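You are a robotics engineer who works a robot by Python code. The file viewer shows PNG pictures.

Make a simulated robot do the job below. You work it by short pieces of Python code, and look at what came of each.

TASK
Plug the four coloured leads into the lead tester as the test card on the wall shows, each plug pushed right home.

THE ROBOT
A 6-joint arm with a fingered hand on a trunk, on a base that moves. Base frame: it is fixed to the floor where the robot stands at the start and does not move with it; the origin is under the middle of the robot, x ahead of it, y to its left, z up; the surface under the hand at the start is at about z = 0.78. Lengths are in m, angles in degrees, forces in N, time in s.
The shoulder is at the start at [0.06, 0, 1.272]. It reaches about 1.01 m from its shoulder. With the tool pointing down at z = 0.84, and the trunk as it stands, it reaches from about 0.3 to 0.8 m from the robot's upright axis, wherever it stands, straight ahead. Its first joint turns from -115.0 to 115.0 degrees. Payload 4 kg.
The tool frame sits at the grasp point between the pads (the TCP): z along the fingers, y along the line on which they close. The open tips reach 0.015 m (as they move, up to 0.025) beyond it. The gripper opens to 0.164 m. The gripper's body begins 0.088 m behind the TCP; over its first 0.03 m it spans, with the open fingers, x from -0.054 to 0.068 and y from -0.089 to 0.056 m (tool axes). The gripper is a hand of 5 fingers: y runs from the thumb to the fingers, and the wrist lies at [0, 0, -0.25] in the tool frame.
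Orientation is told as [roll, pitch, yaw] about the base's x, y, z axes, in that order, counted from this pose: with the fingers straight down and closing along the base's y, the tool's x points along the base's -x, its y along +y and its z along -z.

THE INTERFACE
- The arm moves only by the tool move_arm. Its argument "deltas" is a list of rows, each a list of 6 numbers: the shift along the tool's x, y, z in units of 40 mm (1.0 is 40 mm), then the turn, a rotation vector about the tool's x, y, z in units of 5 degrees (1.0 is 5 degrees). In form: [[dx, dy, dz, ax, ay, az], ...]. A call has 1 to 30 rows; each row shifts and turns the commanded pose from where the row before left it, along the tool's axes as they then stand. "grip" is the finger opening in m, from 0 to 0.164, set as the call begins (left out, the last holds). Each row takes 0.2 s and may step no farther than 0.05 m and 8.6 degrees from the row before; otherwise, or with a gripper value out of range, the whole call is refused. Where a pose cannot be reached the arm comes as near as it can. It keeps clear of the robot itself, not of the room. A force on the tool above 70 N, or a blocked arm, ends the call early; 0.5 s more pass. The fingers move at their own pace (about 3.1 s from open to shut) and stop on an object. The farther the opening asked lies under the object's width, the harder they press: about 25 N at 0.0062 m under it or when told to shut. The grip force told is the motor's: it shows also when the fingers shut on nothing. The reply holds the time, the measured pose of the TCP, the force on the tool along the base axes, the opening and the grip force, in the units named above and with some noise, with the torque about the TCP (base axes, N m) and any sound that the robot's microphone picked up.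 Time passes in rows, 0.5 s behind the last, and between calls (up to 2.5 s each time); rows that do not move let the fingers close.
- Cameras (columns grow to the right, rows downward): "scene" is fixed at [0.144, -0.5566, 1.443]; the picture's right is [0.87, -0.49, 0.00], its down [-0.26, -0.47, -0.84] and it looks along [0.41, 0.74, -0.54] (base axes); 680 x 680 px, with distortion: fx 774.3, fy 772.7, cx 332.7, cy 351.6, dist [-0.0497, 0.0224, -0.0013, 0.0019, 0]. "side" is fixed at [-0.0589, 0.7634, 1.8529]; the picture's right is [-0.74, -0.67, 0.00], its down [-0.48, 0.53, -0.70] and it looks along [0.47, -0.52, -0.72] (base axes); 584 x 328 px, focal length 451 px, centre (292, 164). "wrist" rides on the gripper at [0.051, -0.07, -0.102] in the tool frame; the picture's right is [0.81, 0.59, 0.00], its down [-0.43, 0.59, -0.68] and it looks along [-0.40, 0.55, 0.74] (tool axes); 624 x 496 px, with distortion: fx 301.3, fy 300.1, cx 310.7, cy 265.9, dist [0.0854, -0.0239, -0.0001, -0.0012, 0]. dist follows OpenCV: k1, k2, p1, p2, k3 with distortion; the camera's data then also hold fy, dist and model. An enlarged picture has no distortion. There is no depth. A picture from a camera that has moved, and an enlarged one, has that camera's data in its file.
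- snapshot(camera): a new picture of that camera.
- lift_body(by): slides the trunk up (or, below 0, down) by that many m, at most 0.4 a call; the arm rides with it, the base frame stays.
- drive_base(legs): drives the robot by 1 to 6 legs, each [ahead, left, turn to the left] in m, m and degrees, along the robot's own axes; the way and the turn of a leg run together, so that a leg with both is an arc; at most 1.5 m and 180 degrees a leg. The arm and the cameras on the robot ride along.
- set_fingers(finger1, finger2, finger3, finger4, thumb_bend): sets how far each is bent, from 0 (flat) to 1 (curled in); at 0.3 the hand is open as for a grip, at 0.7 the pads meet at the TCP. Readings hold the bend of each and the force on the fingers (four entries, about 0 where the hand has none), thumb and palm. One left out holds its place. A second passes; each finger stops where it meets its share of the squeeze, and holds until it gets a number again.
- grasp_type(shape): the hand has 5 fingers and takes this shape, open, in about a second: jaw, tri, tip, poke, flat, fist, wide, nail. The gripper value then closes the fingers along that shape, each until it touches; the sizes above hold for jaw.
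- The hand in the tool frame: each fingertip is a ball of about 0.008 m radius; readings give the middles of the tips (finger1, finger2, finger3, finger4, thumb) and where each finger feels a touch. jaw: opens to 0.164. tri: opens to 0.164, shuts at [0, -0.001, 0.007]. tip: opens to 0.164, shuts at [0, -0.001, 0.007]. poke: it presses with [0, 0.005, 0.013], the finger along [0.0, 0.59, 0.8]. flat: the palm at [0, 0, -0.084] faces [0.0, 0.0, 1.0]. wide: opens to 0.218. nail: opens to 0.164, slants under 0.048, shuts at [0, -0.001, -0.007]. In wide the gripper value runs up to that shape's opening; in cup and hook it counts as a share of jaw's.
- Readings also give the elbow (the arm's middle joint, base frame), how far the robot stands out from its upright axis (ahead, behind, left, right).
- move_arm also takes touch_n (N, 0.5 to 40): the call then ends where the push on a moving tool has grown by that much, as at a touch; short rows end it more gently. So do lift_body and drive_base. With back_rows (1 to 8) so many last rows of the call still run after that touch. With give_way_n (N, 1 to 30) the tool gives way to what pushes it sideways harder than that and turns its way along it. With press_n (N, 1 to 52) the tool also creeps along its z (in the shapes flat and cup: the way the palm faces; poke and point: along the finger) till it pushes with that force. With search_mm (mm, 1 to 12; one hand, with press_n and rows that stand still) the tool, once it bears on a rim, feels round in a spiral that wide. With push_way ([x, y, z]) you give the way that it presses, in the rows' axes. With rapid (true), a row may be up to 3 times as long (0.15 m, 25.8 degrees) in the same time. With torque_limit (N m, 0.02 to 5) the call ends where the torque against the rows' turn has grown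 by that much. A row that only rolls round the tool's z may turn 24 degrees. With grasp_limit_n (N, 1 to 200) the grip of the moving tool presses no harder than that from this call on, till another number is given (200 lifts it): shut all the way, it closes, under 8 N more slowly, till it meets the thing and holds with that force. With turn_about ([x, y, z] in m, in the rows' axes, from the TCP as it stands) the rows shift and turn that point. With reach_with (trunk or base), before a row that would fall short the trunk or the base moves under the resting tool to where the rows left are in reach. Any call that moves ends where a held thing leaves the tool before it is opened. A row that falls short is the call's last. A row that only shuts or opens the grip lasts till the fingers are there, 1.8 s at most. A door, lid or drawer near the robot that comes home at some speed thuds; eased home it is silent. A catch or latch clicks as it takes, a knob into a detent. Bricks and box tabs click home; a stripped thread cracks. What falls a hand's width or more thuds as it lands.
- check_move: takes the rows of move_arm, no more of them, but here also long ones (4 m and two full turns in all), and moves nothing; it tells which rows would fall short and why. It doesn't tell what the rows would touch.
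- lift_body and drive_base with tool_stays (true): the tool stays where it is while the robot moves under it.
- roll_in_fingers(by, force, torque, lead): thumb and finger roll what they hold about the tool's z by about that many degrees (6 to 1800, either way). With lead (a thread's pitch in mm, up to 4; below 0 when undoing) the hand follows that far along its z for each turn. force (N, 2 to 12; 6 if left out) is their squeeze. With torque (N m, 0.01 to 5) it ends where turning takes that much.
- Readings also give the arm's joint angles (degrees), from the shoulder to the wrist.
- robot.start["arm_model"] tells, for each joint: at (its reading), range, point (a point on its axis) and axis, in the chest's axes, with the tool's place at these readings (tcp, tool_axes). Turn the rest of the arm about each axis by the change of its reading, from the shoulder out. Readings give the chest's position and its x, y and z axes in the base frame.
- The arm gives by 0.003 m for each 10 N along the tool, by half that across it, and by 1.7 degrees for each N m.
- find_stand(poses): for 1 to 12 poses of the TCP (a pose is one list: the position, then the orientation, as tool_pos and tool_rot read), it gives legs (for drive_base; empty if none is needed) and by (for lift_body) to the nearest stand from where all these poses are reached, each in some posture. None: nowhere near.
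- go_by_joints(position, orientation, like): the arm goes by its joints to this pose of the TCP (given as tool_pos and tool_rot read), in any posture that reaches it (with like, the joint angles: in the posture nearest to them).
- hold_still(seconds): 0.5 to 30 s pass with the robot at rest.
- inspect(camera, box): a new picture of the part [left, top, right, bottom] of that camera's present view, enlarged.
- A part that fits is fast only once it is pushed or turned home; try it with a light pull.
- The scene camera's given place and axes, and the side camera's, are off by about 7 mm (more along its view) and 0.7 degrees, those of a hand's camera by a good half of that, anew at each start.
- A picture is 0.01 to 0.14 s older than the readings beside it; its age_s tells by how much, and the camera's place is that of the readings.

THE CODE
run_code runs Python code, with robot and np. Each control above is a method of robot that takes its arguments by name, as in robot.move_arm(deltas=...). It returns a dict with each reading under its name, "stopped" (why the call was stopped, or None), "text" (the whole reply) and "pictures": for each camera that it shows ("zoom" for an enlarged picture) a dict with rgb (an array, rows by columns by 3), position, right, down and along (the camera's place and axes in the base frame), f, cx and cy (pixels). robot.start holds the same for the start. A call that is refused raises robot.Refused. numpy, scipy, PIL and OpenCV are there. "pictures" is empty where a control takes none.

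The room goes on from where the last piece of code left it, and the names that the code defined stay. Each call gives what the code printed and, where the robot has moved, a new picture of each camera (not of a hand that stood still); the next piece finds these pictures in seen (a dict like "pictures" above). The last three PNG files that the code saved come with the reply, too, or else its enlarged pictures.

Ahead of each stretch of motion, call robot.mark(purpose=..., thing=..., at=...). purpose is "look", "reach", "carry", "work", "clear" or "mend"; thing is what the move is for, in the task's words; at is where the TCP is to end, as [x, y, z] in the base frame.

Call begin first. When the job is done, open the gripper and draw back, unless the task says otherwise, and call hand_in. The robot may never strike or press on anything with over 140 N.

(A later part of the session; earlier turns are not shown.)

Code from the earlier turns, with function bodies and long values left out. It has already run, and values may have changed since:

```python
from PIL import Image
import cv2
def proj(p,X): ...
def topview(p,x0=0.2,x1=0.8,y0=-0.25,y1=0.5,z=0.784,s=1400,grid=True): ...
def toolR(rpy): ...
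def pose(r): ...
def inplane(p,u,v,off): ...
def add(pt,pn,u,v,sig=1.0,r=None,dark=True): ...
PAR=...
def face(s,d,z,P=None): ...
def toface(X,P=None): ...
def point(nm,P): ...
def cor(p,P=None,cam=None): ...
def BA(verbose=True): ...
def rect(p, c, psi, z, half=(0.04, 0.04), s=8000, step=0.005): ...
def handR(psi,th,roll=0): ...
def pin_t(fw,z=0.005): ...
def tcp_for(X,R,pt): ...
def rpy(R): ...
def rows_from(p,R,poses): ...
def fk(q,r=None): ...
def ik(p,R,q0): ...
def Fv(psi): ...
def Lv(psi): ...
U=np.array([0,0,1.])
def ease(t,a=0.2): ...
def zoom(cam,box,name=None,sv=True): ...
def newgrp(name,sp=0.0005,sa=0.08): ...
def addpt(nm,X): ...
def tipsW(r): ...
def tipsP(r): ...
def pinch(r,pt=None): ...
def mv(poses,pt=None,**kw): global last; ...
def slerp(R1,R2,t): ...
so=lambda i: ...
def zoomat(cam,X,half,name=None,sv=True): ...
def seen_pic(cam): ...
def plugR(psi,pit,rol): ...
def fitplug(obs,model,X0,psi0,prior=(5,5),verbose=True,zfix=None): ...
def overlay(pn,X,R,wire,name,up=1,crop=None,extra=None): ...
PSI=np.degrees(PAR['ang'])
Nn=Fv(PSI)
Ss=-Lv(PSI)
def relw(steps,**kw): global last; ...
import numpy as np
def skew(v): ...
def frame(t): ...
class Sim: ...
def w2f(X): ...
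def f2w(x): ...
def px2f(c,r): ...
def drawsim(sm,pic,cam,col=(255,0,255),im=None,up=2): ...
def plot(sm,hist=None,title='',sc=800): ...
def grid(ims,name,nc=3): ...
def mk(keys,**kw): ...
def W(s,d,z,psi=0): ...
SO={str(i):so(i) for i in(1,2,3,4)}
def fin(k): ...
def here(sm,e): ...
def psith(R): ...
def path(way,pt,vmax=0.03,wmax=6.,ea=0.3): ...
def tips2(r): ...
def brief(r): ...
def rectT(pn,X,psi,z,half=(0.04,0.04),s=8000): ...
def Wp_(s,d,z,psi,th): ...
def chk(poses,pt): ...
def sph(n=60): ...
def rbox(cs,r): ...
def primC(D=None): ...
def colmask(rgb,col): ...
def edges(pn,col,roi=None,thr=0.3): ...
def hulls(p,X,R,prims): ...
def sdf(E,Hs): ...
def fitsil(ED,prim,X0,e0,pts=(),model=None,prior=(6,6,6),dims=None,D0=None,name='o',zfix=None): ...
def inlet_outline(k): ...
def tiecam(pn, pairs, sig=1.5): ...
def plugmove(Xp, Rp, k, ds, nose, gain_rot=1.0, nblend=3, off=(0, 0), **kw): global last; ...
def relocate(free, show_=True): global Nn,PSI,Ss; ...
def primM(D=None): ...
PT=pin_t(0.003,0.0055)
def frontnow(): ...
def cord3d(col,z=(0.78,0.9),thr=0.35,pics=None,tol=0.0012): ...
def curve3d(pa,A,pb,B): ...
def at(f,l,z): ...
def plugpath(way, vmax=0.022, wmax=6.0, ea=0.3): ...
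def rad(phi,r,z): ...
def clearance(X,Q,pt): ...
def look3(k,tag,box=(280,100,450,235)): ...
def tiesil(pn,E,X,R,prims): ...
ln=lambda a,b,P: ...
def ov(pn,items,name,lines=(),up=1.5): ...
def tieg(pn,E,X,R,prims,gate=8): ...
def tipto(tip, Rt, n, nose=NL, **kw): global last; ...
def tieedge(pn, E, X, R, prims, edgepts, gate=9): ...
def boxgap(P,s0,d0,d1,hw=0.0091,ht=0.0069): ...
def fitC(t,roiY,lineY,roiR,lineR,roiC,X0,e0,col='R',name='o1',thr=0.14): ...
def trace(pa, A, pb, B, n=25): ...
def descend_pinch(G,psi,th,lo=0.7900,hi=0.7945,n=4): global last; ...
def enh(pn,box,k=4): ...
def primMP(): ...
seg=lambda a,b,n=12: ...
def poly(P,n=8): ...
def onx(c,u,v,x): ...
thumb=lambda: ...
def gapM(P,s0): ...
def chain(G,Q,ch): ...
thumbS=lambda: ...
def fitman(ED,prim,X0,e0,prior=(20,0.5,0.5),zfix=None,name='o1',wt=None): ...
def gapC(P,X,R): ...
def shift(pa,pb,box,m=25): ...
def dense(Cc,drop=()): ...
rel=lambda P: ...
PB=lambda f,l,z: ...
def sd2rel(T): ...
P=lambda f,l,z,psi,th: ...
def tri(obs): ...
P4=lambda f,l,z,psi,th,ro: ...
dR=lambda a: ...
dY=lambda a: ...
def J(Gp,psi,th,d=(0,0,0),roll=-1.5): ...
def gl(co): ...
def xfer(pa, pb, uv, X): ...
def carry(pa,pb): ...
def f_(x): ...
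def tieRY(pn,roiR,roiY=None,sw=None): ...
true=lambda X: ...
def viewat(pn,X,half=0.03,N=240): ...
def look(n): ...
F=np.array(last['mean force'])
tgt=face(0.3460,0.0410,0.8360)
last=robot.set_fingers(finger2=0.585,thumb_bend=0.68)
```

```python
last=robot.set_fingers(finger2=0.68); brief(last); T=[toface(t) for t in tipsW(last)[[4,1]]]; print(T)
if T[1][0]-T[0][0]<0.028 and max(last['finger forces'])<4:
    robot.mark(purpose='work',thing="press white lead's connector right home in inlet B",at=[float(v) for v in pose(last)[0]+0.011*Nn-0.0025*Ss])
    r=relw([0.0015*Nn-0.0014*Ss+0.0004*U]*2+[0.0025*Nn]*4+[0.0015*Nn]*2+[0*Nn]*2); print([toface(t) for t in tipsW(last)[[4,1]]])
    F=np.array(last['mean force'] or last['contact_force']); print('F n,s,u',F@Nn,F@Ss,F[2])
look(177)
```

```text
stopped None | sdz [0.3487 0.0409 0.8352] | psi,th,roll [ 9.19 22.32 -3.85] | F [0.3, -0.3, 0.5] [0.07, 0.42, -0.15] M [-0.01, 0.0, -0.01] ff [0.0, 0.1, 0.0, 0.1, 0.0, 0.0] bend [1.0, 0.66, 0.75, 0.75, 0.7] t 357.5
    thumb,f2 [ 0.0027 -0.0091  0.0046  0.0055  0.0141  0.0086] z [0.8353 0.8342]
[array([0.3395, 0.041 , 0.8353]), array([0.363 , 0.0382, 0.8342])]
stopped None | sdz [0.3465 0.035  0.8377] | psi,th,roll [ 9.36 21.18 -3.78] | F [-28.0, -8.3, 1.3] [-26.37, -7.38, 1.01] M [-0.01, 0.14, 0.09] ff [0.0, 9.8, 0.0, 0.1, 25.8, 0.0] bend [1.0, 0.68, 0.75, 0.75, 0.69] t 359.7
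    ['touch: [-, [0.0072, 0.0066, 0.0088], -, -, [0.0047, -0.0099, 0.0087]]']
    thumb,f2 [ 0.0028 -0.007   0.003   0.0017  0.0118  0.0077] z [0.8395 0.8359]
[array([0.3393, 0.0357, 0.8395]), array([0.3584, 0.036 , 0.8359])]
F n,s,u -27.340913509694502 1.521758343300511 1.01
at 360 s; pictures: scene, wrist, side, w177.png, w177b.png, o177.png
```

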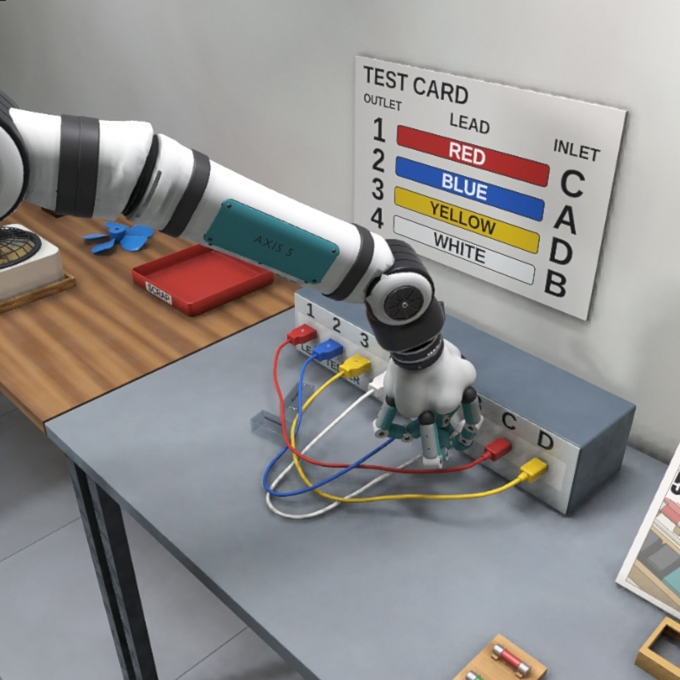

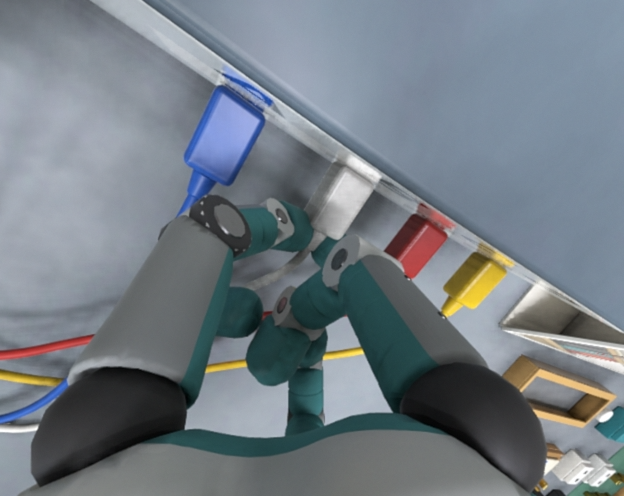

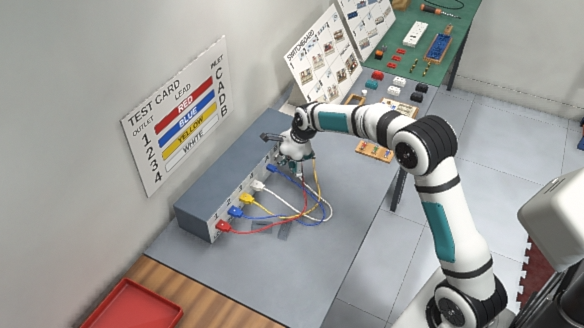

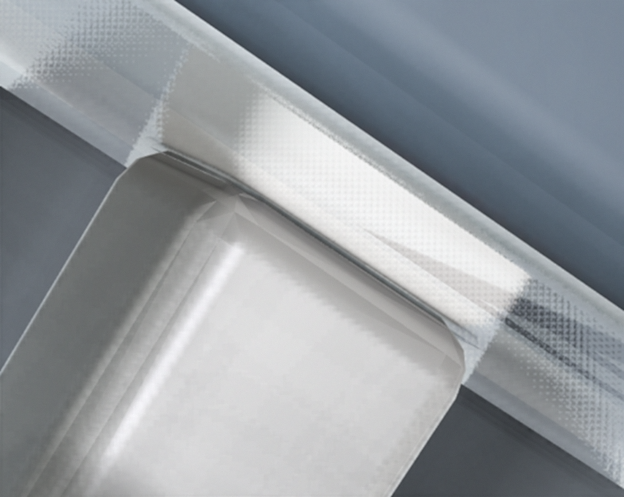

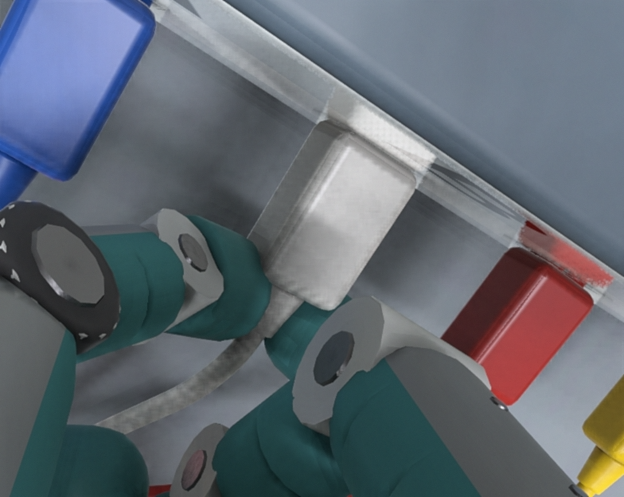

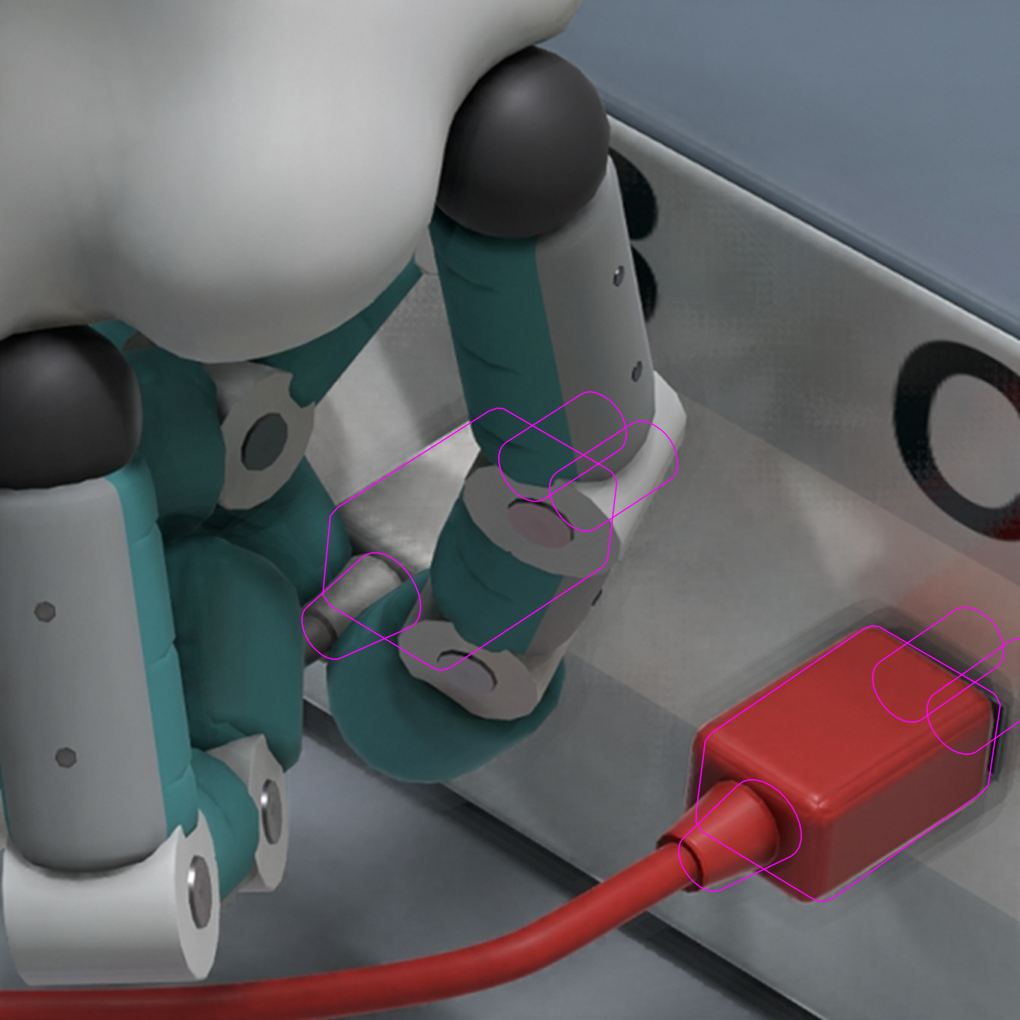

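```python
robot.mark(purpose='clear',thing="white lead's connector",at=[float(v) for v in pose(last)[0]-0.003*Nn])
r=relw([-0.003*Nn,-0.004*Nn,-0.0035*Nn,-0.002*Nn]); print([toface(t) for t in tipsW(last)[[4,1]]])
last=robot.set_fingers(finger2=0.635,thumb_bend=0.65); brief(last); print([toface(t) for t in tipsW(last)[[4,1]]])
look(178)
```

```text
stopped None | sdz [0.3457 0.0356 0.8351] | psi,th,roll [ 9.13 21.84 -3.7 ] | F [-4.3, -0.3, -0.3] None M [-0.02, 0.05, -0.09] ff [0.1, 4.8, 0.1, 0.0, 1.1, 0.0] bend [1.0, 0.65, 0.75, 0.75, 0.82] t 361.0
    ['touch: [-, [0.0126, 0.0095, 0.0112], -, -, [0.0025, 0.0013, 0.0028]]']
    thumb,f2 [ 0.0012 -0.0042 -0.0012  0.005   0.0158  0.0065] z [0.8404 0.8359]
[array([0.3408, 0.0395, 0.8404]), array([0.3615, 0.0343, 0.8359])]
stopped None | sdz [0.346 0.036 0.837] | psi,th,roll [ 9.08 22.   -3.85] | F [0.3, -0.5, -0.2] [-0.6, -0.41, 0.15] M [0.0, 0.01, -0.01] ff [0.0, 0.1, 0.1, 0.0, 0.0, 0.0] bend [1.0, 0.63, 0.75, 0.75, 0.68] t 362.3
    thumb,f2 [ 0.004  -0.0146  0.0031  0.0063  0.0209  0.0069] z [0.8386 0.8384]
[array([0.3313, 0.0352, 0.8386]), array([0.367 , 0.0337, 0.8384])]
at 362 s; pictures: scene, wrist, side, w178.png, w178b.png, o178.png
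```

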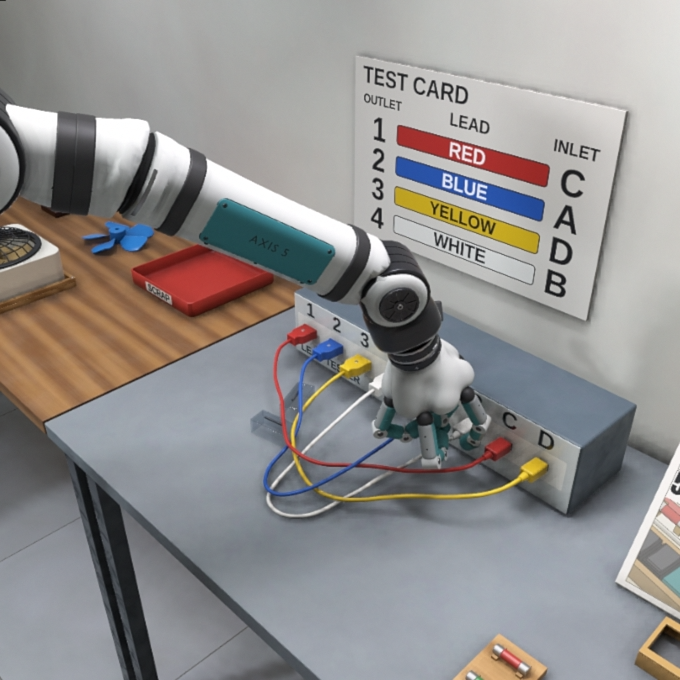

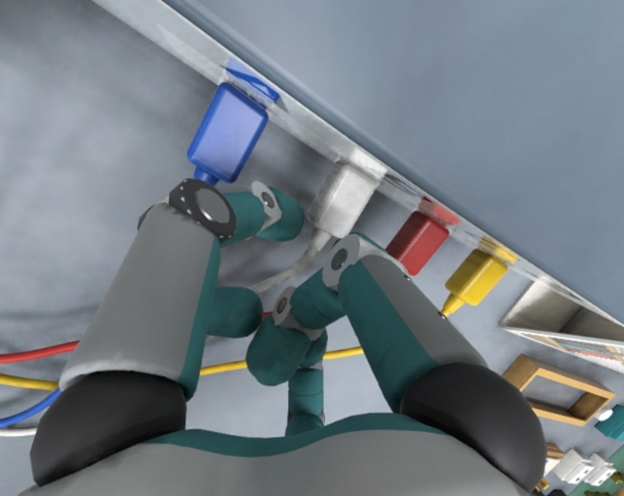

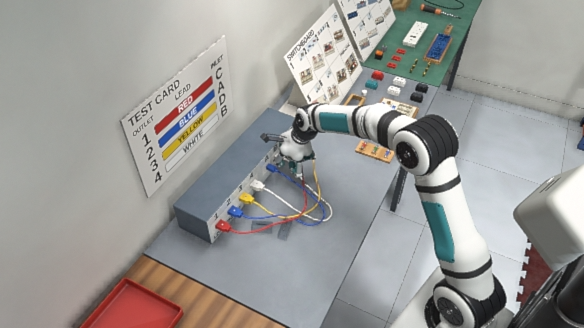

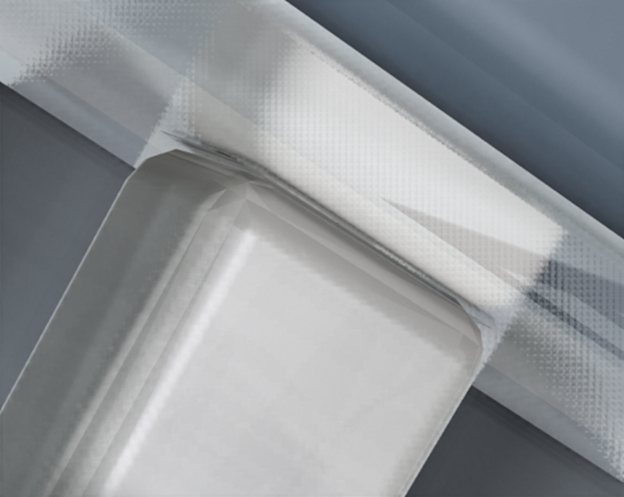

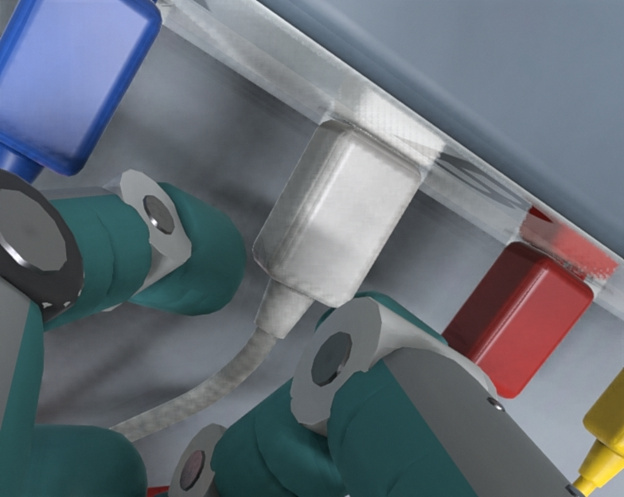

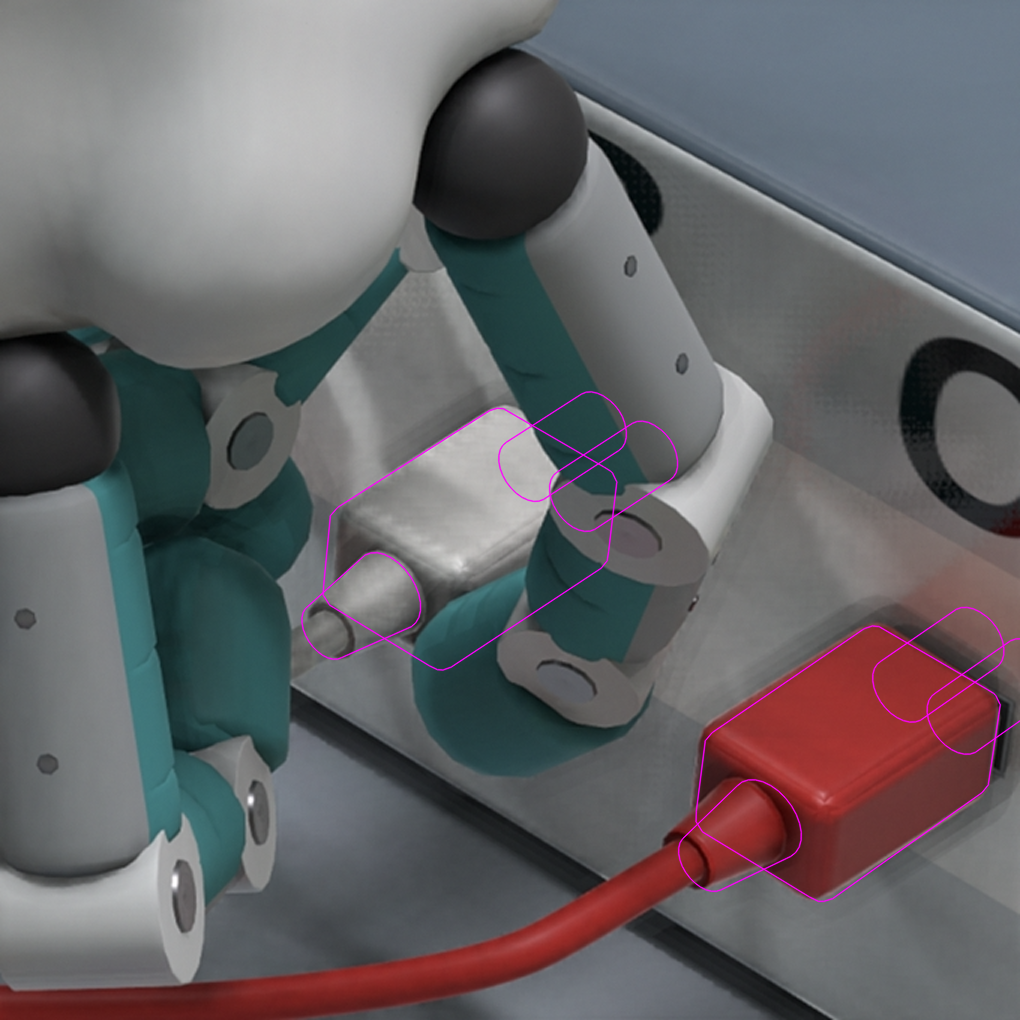

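```python
a=psith(pose(last)[1])
poses=path([(face(0.3465,0.038,0.870),*a),(face(0.344,0.041,0.965),a[0],a[1]-1,a[2]+1)],PT,vmax=0.022,wmax=3,ea=0.4); print(len(poses))
if chk(poses,PT):
    robot.mark(purpose='clear',thing="the plugged leads",at=[float(v) for v in tcp_for(*poses[-1],PT)])
    r=mv(poses,PT); brief(r)
c=cor(seen_pic('wrist'),cam='wrist') if False else None
s=robot.snapshot(camera='wrist')['pictures']['wrist']; s['cam']='wrist'; c=cor(s); print(toface(c['position']))
for k in '1234ABCD': print(k,proj(c,face(SO[k],0,PAR['zs']))[0].round())
```

```text
10
every row is in reach | joints min [12. 23. -0. 82.  6. 37. 80.] max [13. 30.  0. 91.  8. 54. 83.]
stopped None | pinch [0.6344 0.032  0.965 ] want [0.6351 0.0312 0.965 ] | psi,th,roll [ 9.29 20.97 -3.12] | F [-0.3, -0.6, 0.7] None ff [0.0, 0.1, 0.0, 0.1, 0.0, 0.1] t 364.9
    ["joints allow a turn about the tool's z of: [90.0, -250.0]"]
stopped None | sdz [0.3431 0.0414 0.965 ] | psi,th,roll [ 9.29 20.97 -3.12] | F [-0.3, -0.6, 0.7] None M [0.03, -0.01, -0.01] ff [0.0, 0.1, 0.0, 0.1, 0.0, 0.1] bend [1.0, 0.63, 0.75, 0.75, 0.66] t 364.9
    thumb,f2 [ 0.0049 -0.0149  0.0051  0.0063  0.0209  0.0069] z [0.9653 0.966 ]
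[0.2868 0.0133 1.0914]
1 [713. 595.]
2 [-115. -113.]
3 [-35. -87.]
4 [98. -1.]
A [241.  97.]
B [303. 138.]
C [353. 172.]
D [395. 199.]
at 365 s; pictures: scene, wrist, side
```

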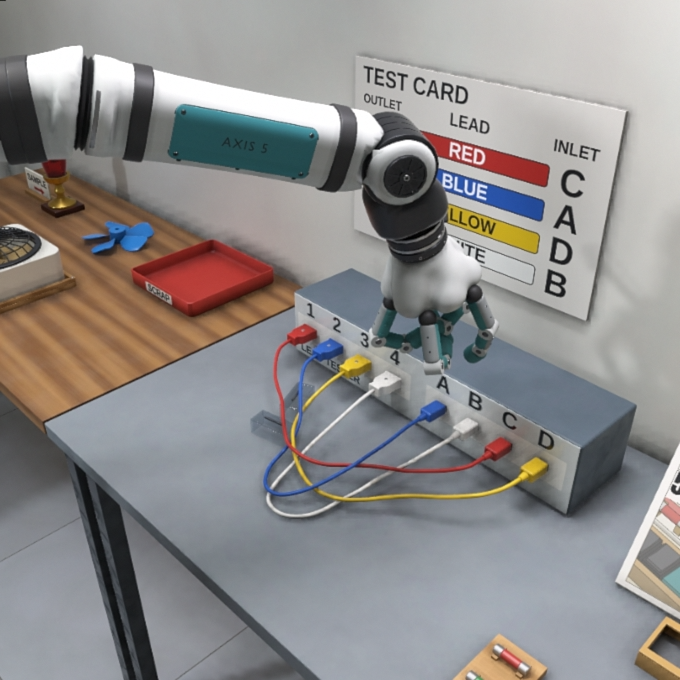

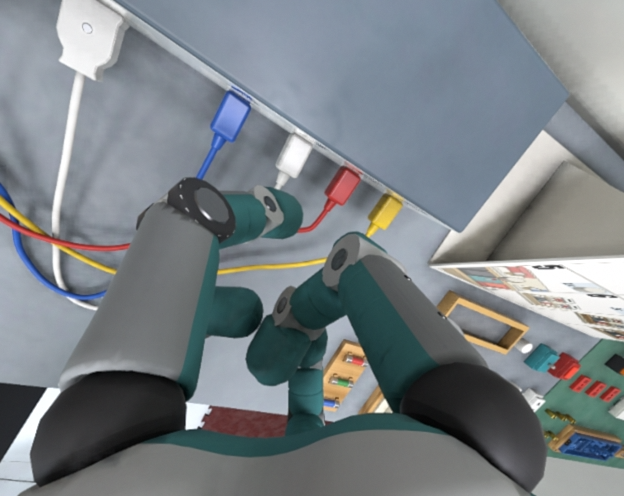

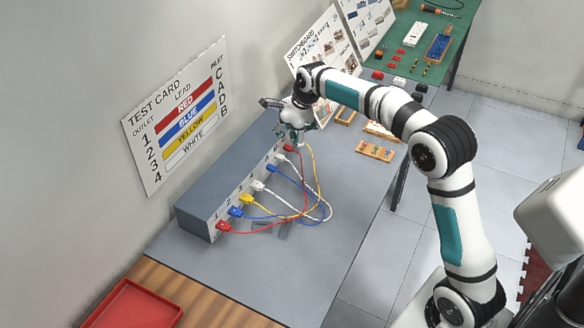

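```python
ims=[]
for k in 'ABCD':
    p=zoomat('wrist',face(SO[k],0.008,PAR['zs']),26,'f'+k,False); ims.append(np.asarray(p['rgb']).astype(np.uint8))
Image.fromarray(np.vstack([np.hstack(ims[:2]),np.hstack(ims[2:])])).save('gaps.png')
p=zoomat('scene',face(0.124,0.018,PAR['zs']),66,'mainsS')
p=zoomat('scene',face(0.375,0.018,PAR['zs']),78,'c7S')
```

```text
at 365 s; pictures: gaps.png, mainsS.png, c7S.png
```

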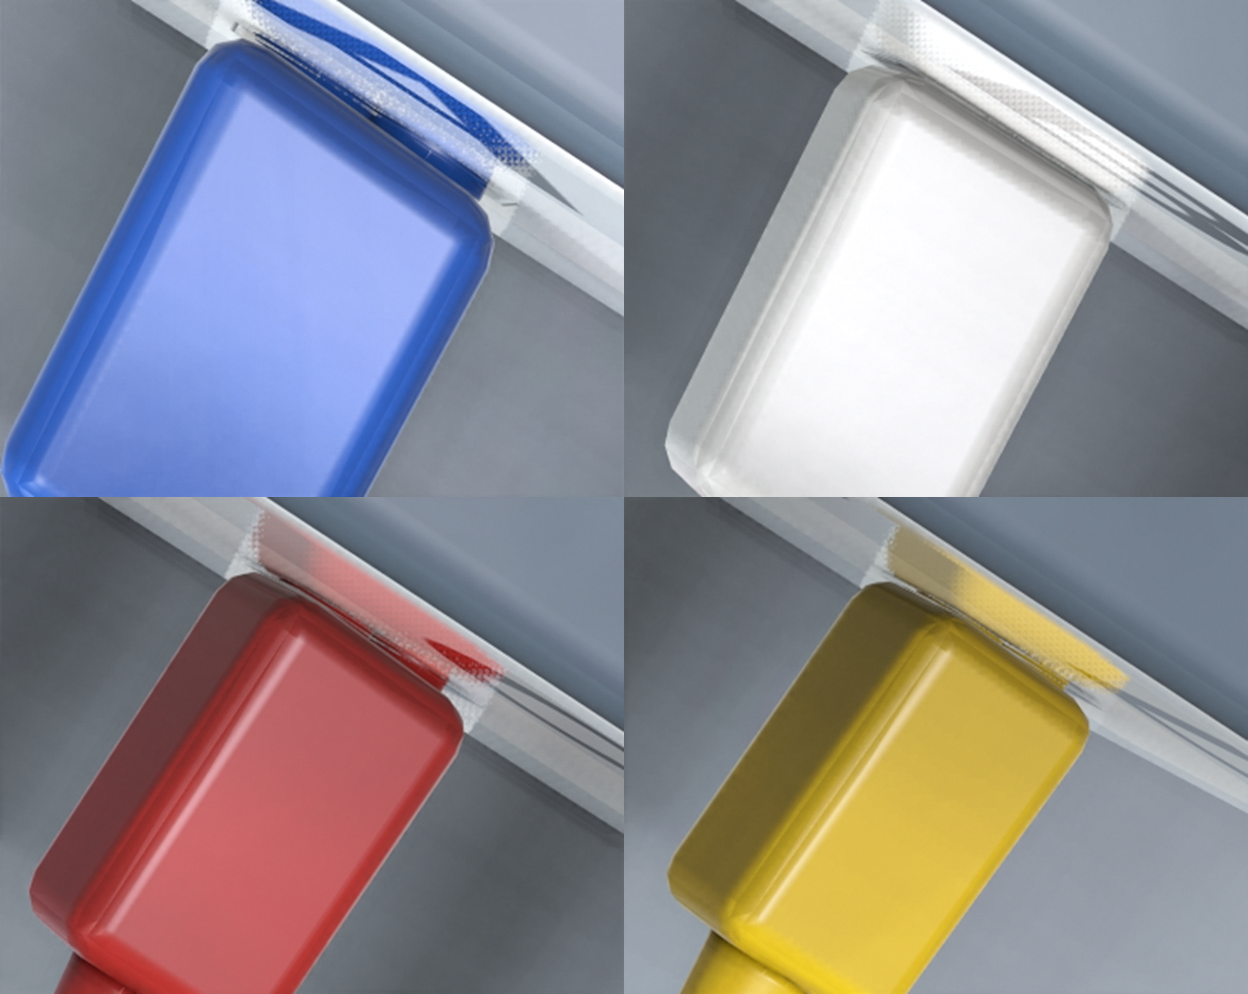

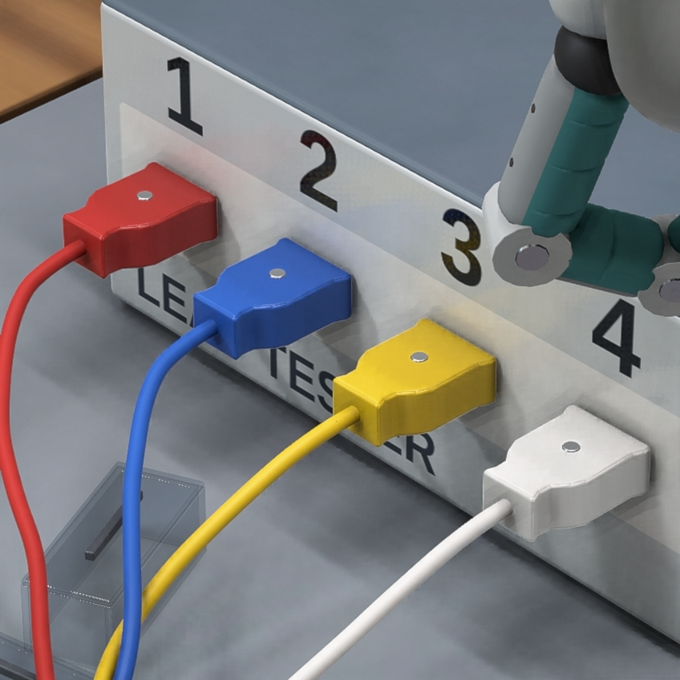

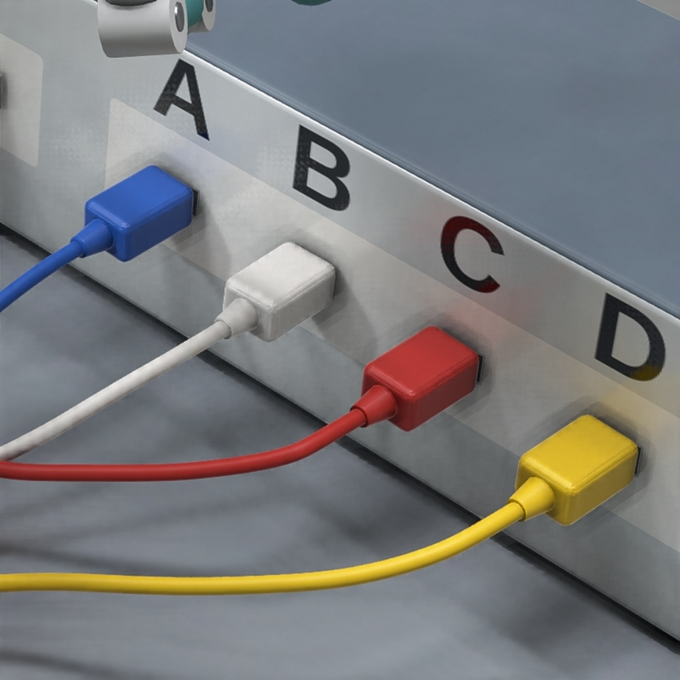

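```python
ims=[]
for k in '1234':
    p=zoomat('scene',face(SO[k]+0.004,0.008,PAR['zs']),20,'m'+k,False); ims.append(cv2.resize(np.asarray(p['rgb']).astype(np.uint8),(560,560),interpolation=cv2.INTER_AREA))
Image.fromarray(np.vstack([np.hstack(ims[:2]),np.hstack(ims[2:])])).save('mains.png')
ims=[]
for k in '1234':
    p=zoomat('side',face(SO[k]-0.003,0.012,PAR['zs']),16,'ms'+k,False); ims.append(np.asarray(p['rgb']).astype(np.uint8))
Image.fromarray(np.vstack([np.hstack(ims[:2]),np.hstack(ims[2:])])).save('mainside.png')
p=zoom('wrist',[50,0,150,80],'w4')
```

```text
at 365 s; pictures: mains.png, mainside.png, w4.png
```

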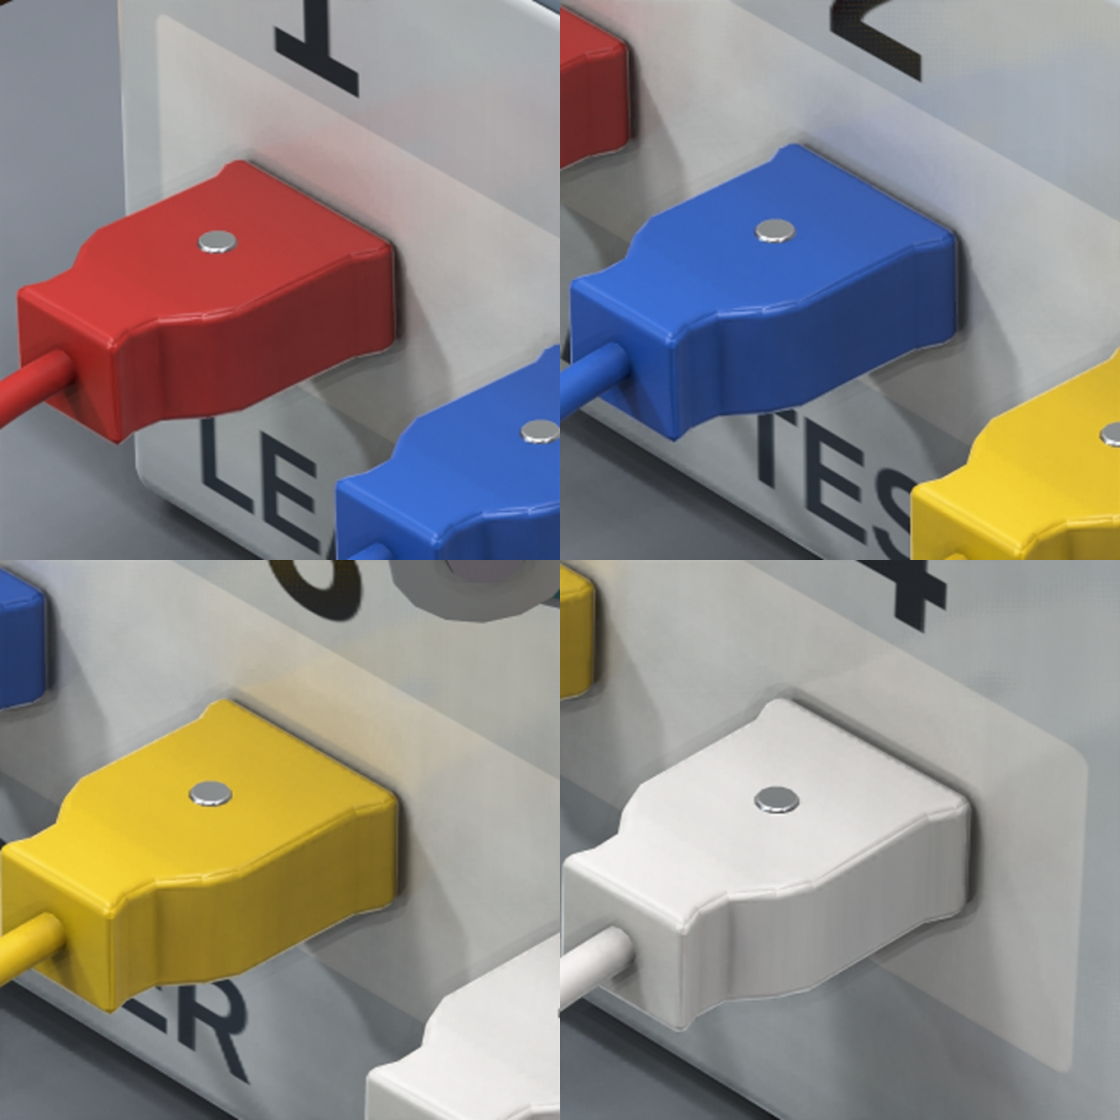

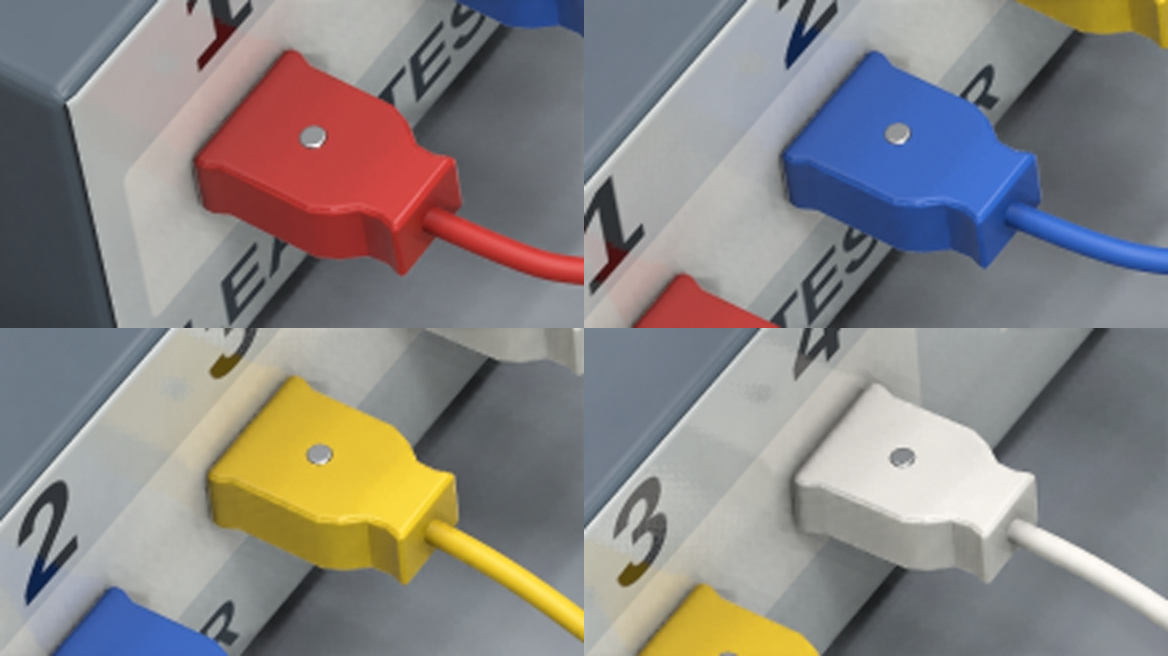

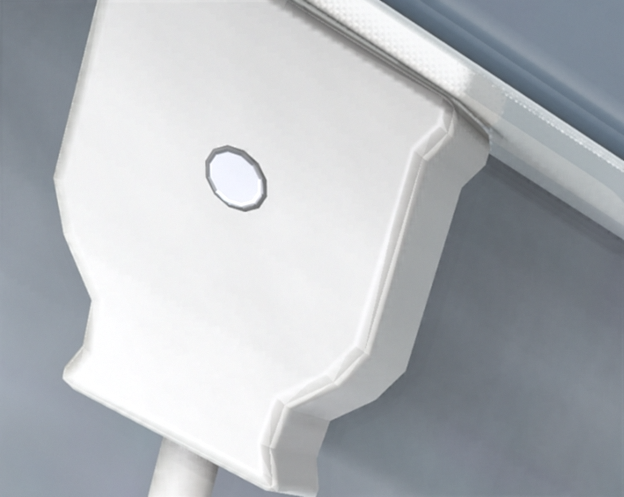

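```python
for k,col in (('1','R'),('2','B'),('3','Y')):
    ED={'m'+k:edges('m'+k,col,None,0.4)}
    try: fitsil(ED,primM,face(SO[k],0.0,PAR['zs']),np.array([PSI,0,0]),prior=(3,3,2),zfix=PAR['zs'],name='fit')
    except Exception as e: print(k,e)
a=np.asarray(robot.start['pictures']['scene']['rgb']).astype(np.uint8); b=np.asarray(robot.snapshot(camera='scene')['pictures']['scene']['rgb']).astype(np.uint8)
Image.fromarray(np.hstack([a,b])).save('cmp_scene.png')
a=np.asarray(robot.start['pictures']['side']['rgb']).astype(np.uint8); b=np.asarray(robot.snapshot(camera='side')['pictures']['side']['rgb']).astype(np.uint8)
Image.fromarray(cv2.resize(np.vstack([a,b]),None,fx=2,fy=2,interpolation=cv2.INTER_CUBIC)).save('cmp_side.png')
```

```text
front sdz [ 0.0347 -0.0028  0.8343] psi-PSI,pitch,roll [-0.63  0.43 -1.44]  {'m1': (559, 1.09)}
front sdz [ 0.0959 -0.0003  0.8369] psi-PSI,pitch,roll [-0.78  0.42 -1.4 ]  {'m2': (576, 1.1)}
front sdz [ 0.1518 -0.0026  0.835 ] psi-PSI,pitch,roll [-0.57  0.69 -1.  ]  {'m3': (538, 0.99)}
at 365 s; pictures: fit.png, cmp_scene.png, cmp_side.png
```

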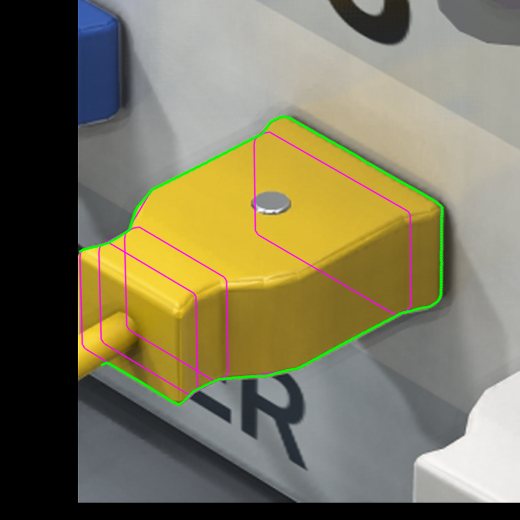

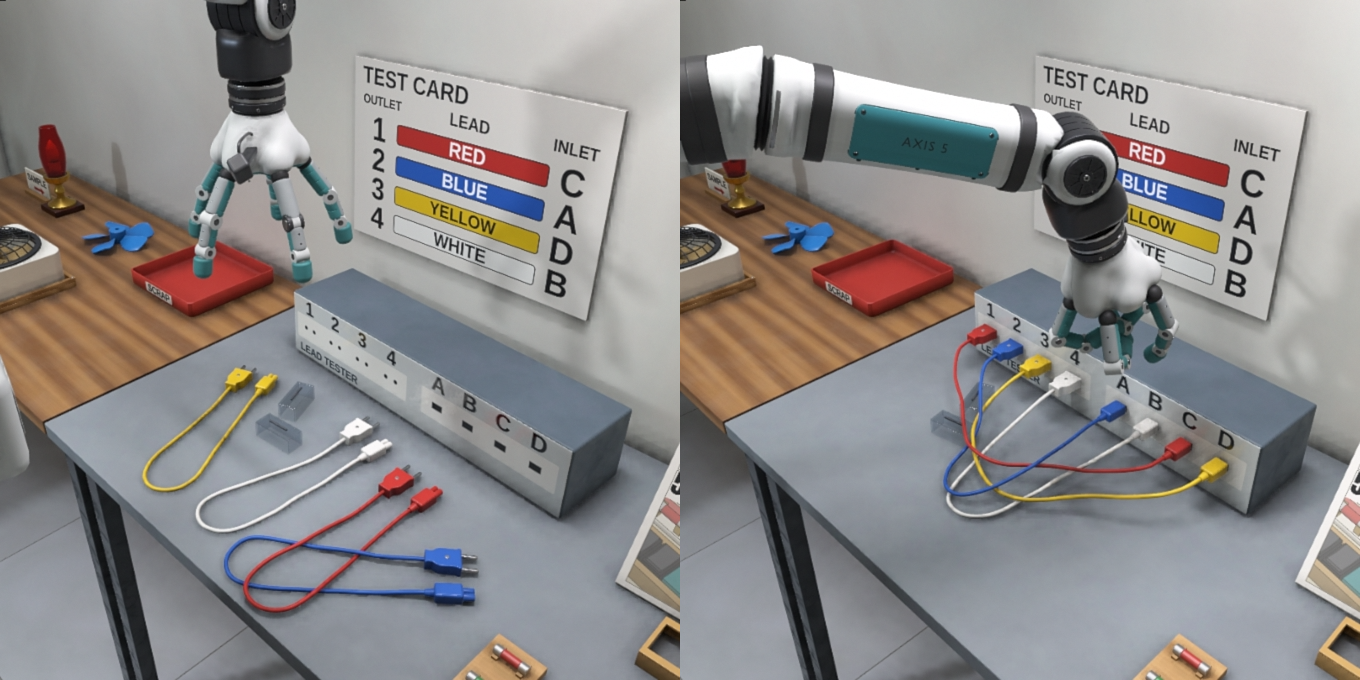

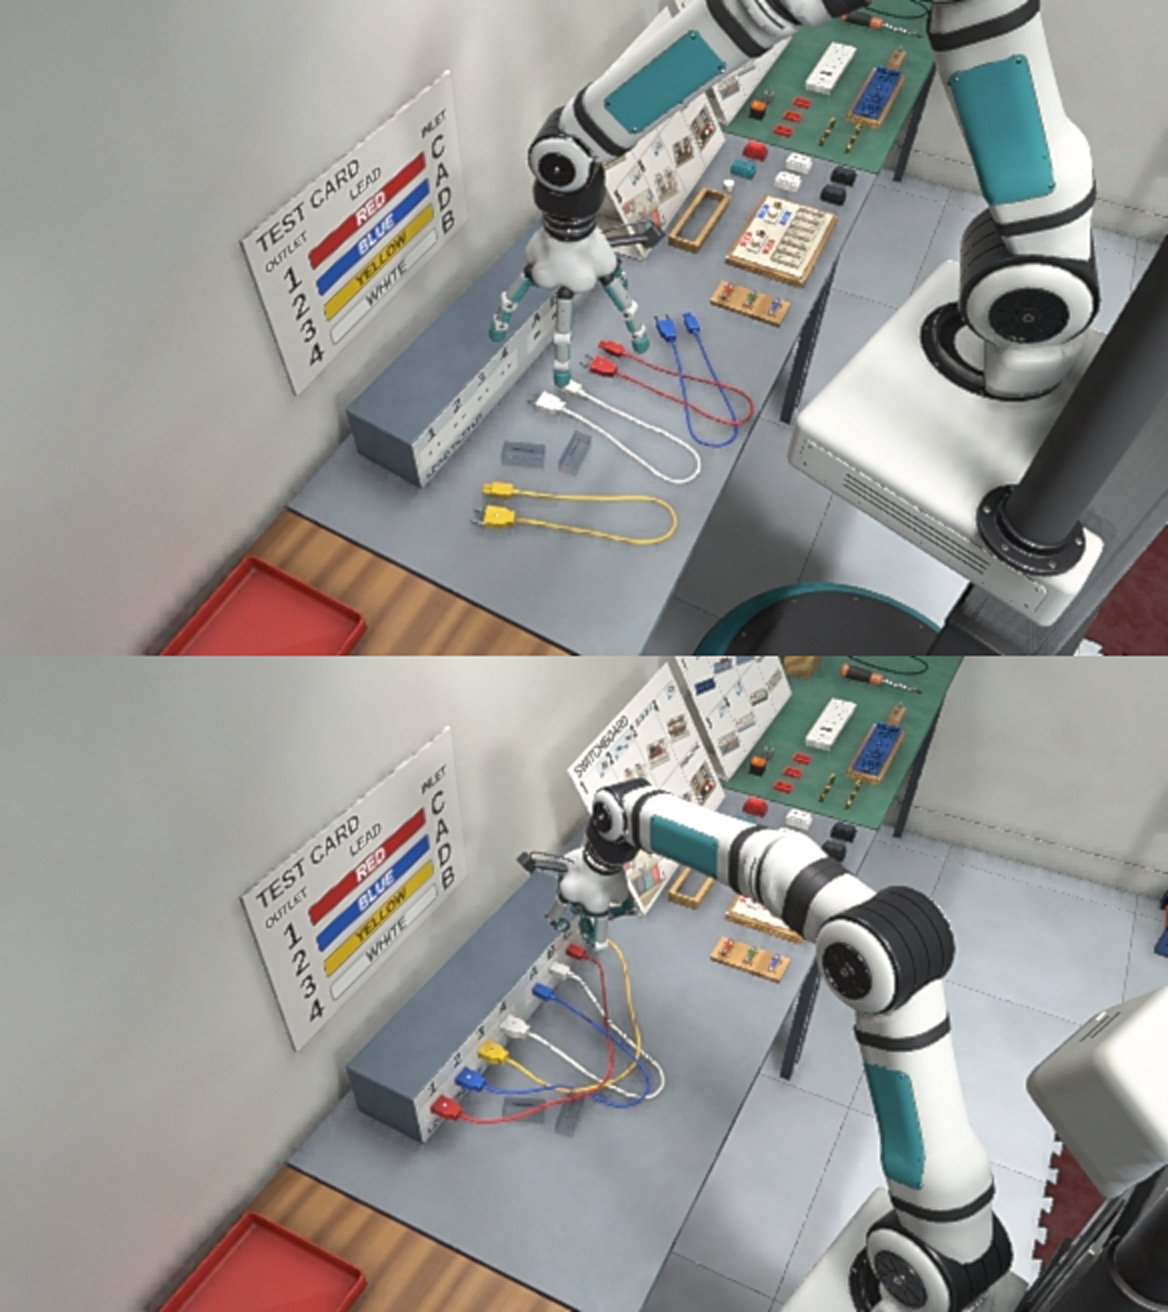

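```python
poses=path([(face(0.335,0.075,1.005),9,17,-2),(face(0.31,0.19,1.04),8,8,0)],PT,vmax=0.022,wmax=3,ea=0.4); print(len(poses))
if chk(poses,PT):
    robot.mark(purpose='clear',thing="the lead tester",at=[float(v) for v in tcp_for(*poses[-1],PT)])
    r=mv(poses+[poses[-1]]*2,PT,grip=0.13); print(r['opening'],r['shape'],r['bend'],r['contact_force'])
p=zoomat('scene',face(0.124,0.018,PAR['zs']),66,'mainsS2')
p=zoomat('scene',face(0.375,0.018,PAR['zs']),78,'c7S2')
for n,b in (('A',(90,168,195,262)),('B',(225,242,335,340)),('C',(362,325,482,432)),('D',(515,415,640,525))): print(n,shift('c7S','c7S2',b,m=10))
for n,b in (('1',(62,160,218,278)),('2',(195,238,352,360)),('3',(333,320,497,447)),('4',(482,405,650,542))): print(n,shift('mainsS','mainsS2',b,m=10))
```

```text
14
every row is in reach | joints min [13.  6. -0. 81.  3. 54. 83.] max [15. 23.  0. 92.  6. 75. 84.]
stopped None | pinch [0.4815 0.0319 1.0404] want [0.4822 0.0322 1.04  ] | psi,th,roll [ 8.15  8.06 -0.11] | F [-0.2, -0.1, -1.0] [-0.37, 0.04, 0.04] ff [0.0, 0.0, 0.0, 0.1, 0.1, 0.0] t 368.2
    ["joints allow a turn about the tool's z of: [80.0, -250.0]"]
0.0 poke [0.75, 0.76, 0.75, 0.75, 0.81] [-0.2, -0.1, -1.0]
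A (array([0.206 , 0.0246]), np.float32(0.9769346))
B (array([0.188 , 0.3808]), np.float32(0.9440861))
C (array([0.0469, 0.0135]), np.float32(0.9890513))
D (array([ 0.0735, -0.0361]), np.float32(0.99546105))
1 (array([-1.1048,  0.8028]), np.float32(0.62019366))
2 (array([-0.0069,  0.0974]), np.float32(0.97351307))
3 (array([0.0761, 0.0104]), np.float32(0.998627))
4 (array([0.0982, 0.0487]), np.float32(0.9973858))
at 368 s; pictures: scene, wrist, side, mainsS2.png, c7S2.png
```

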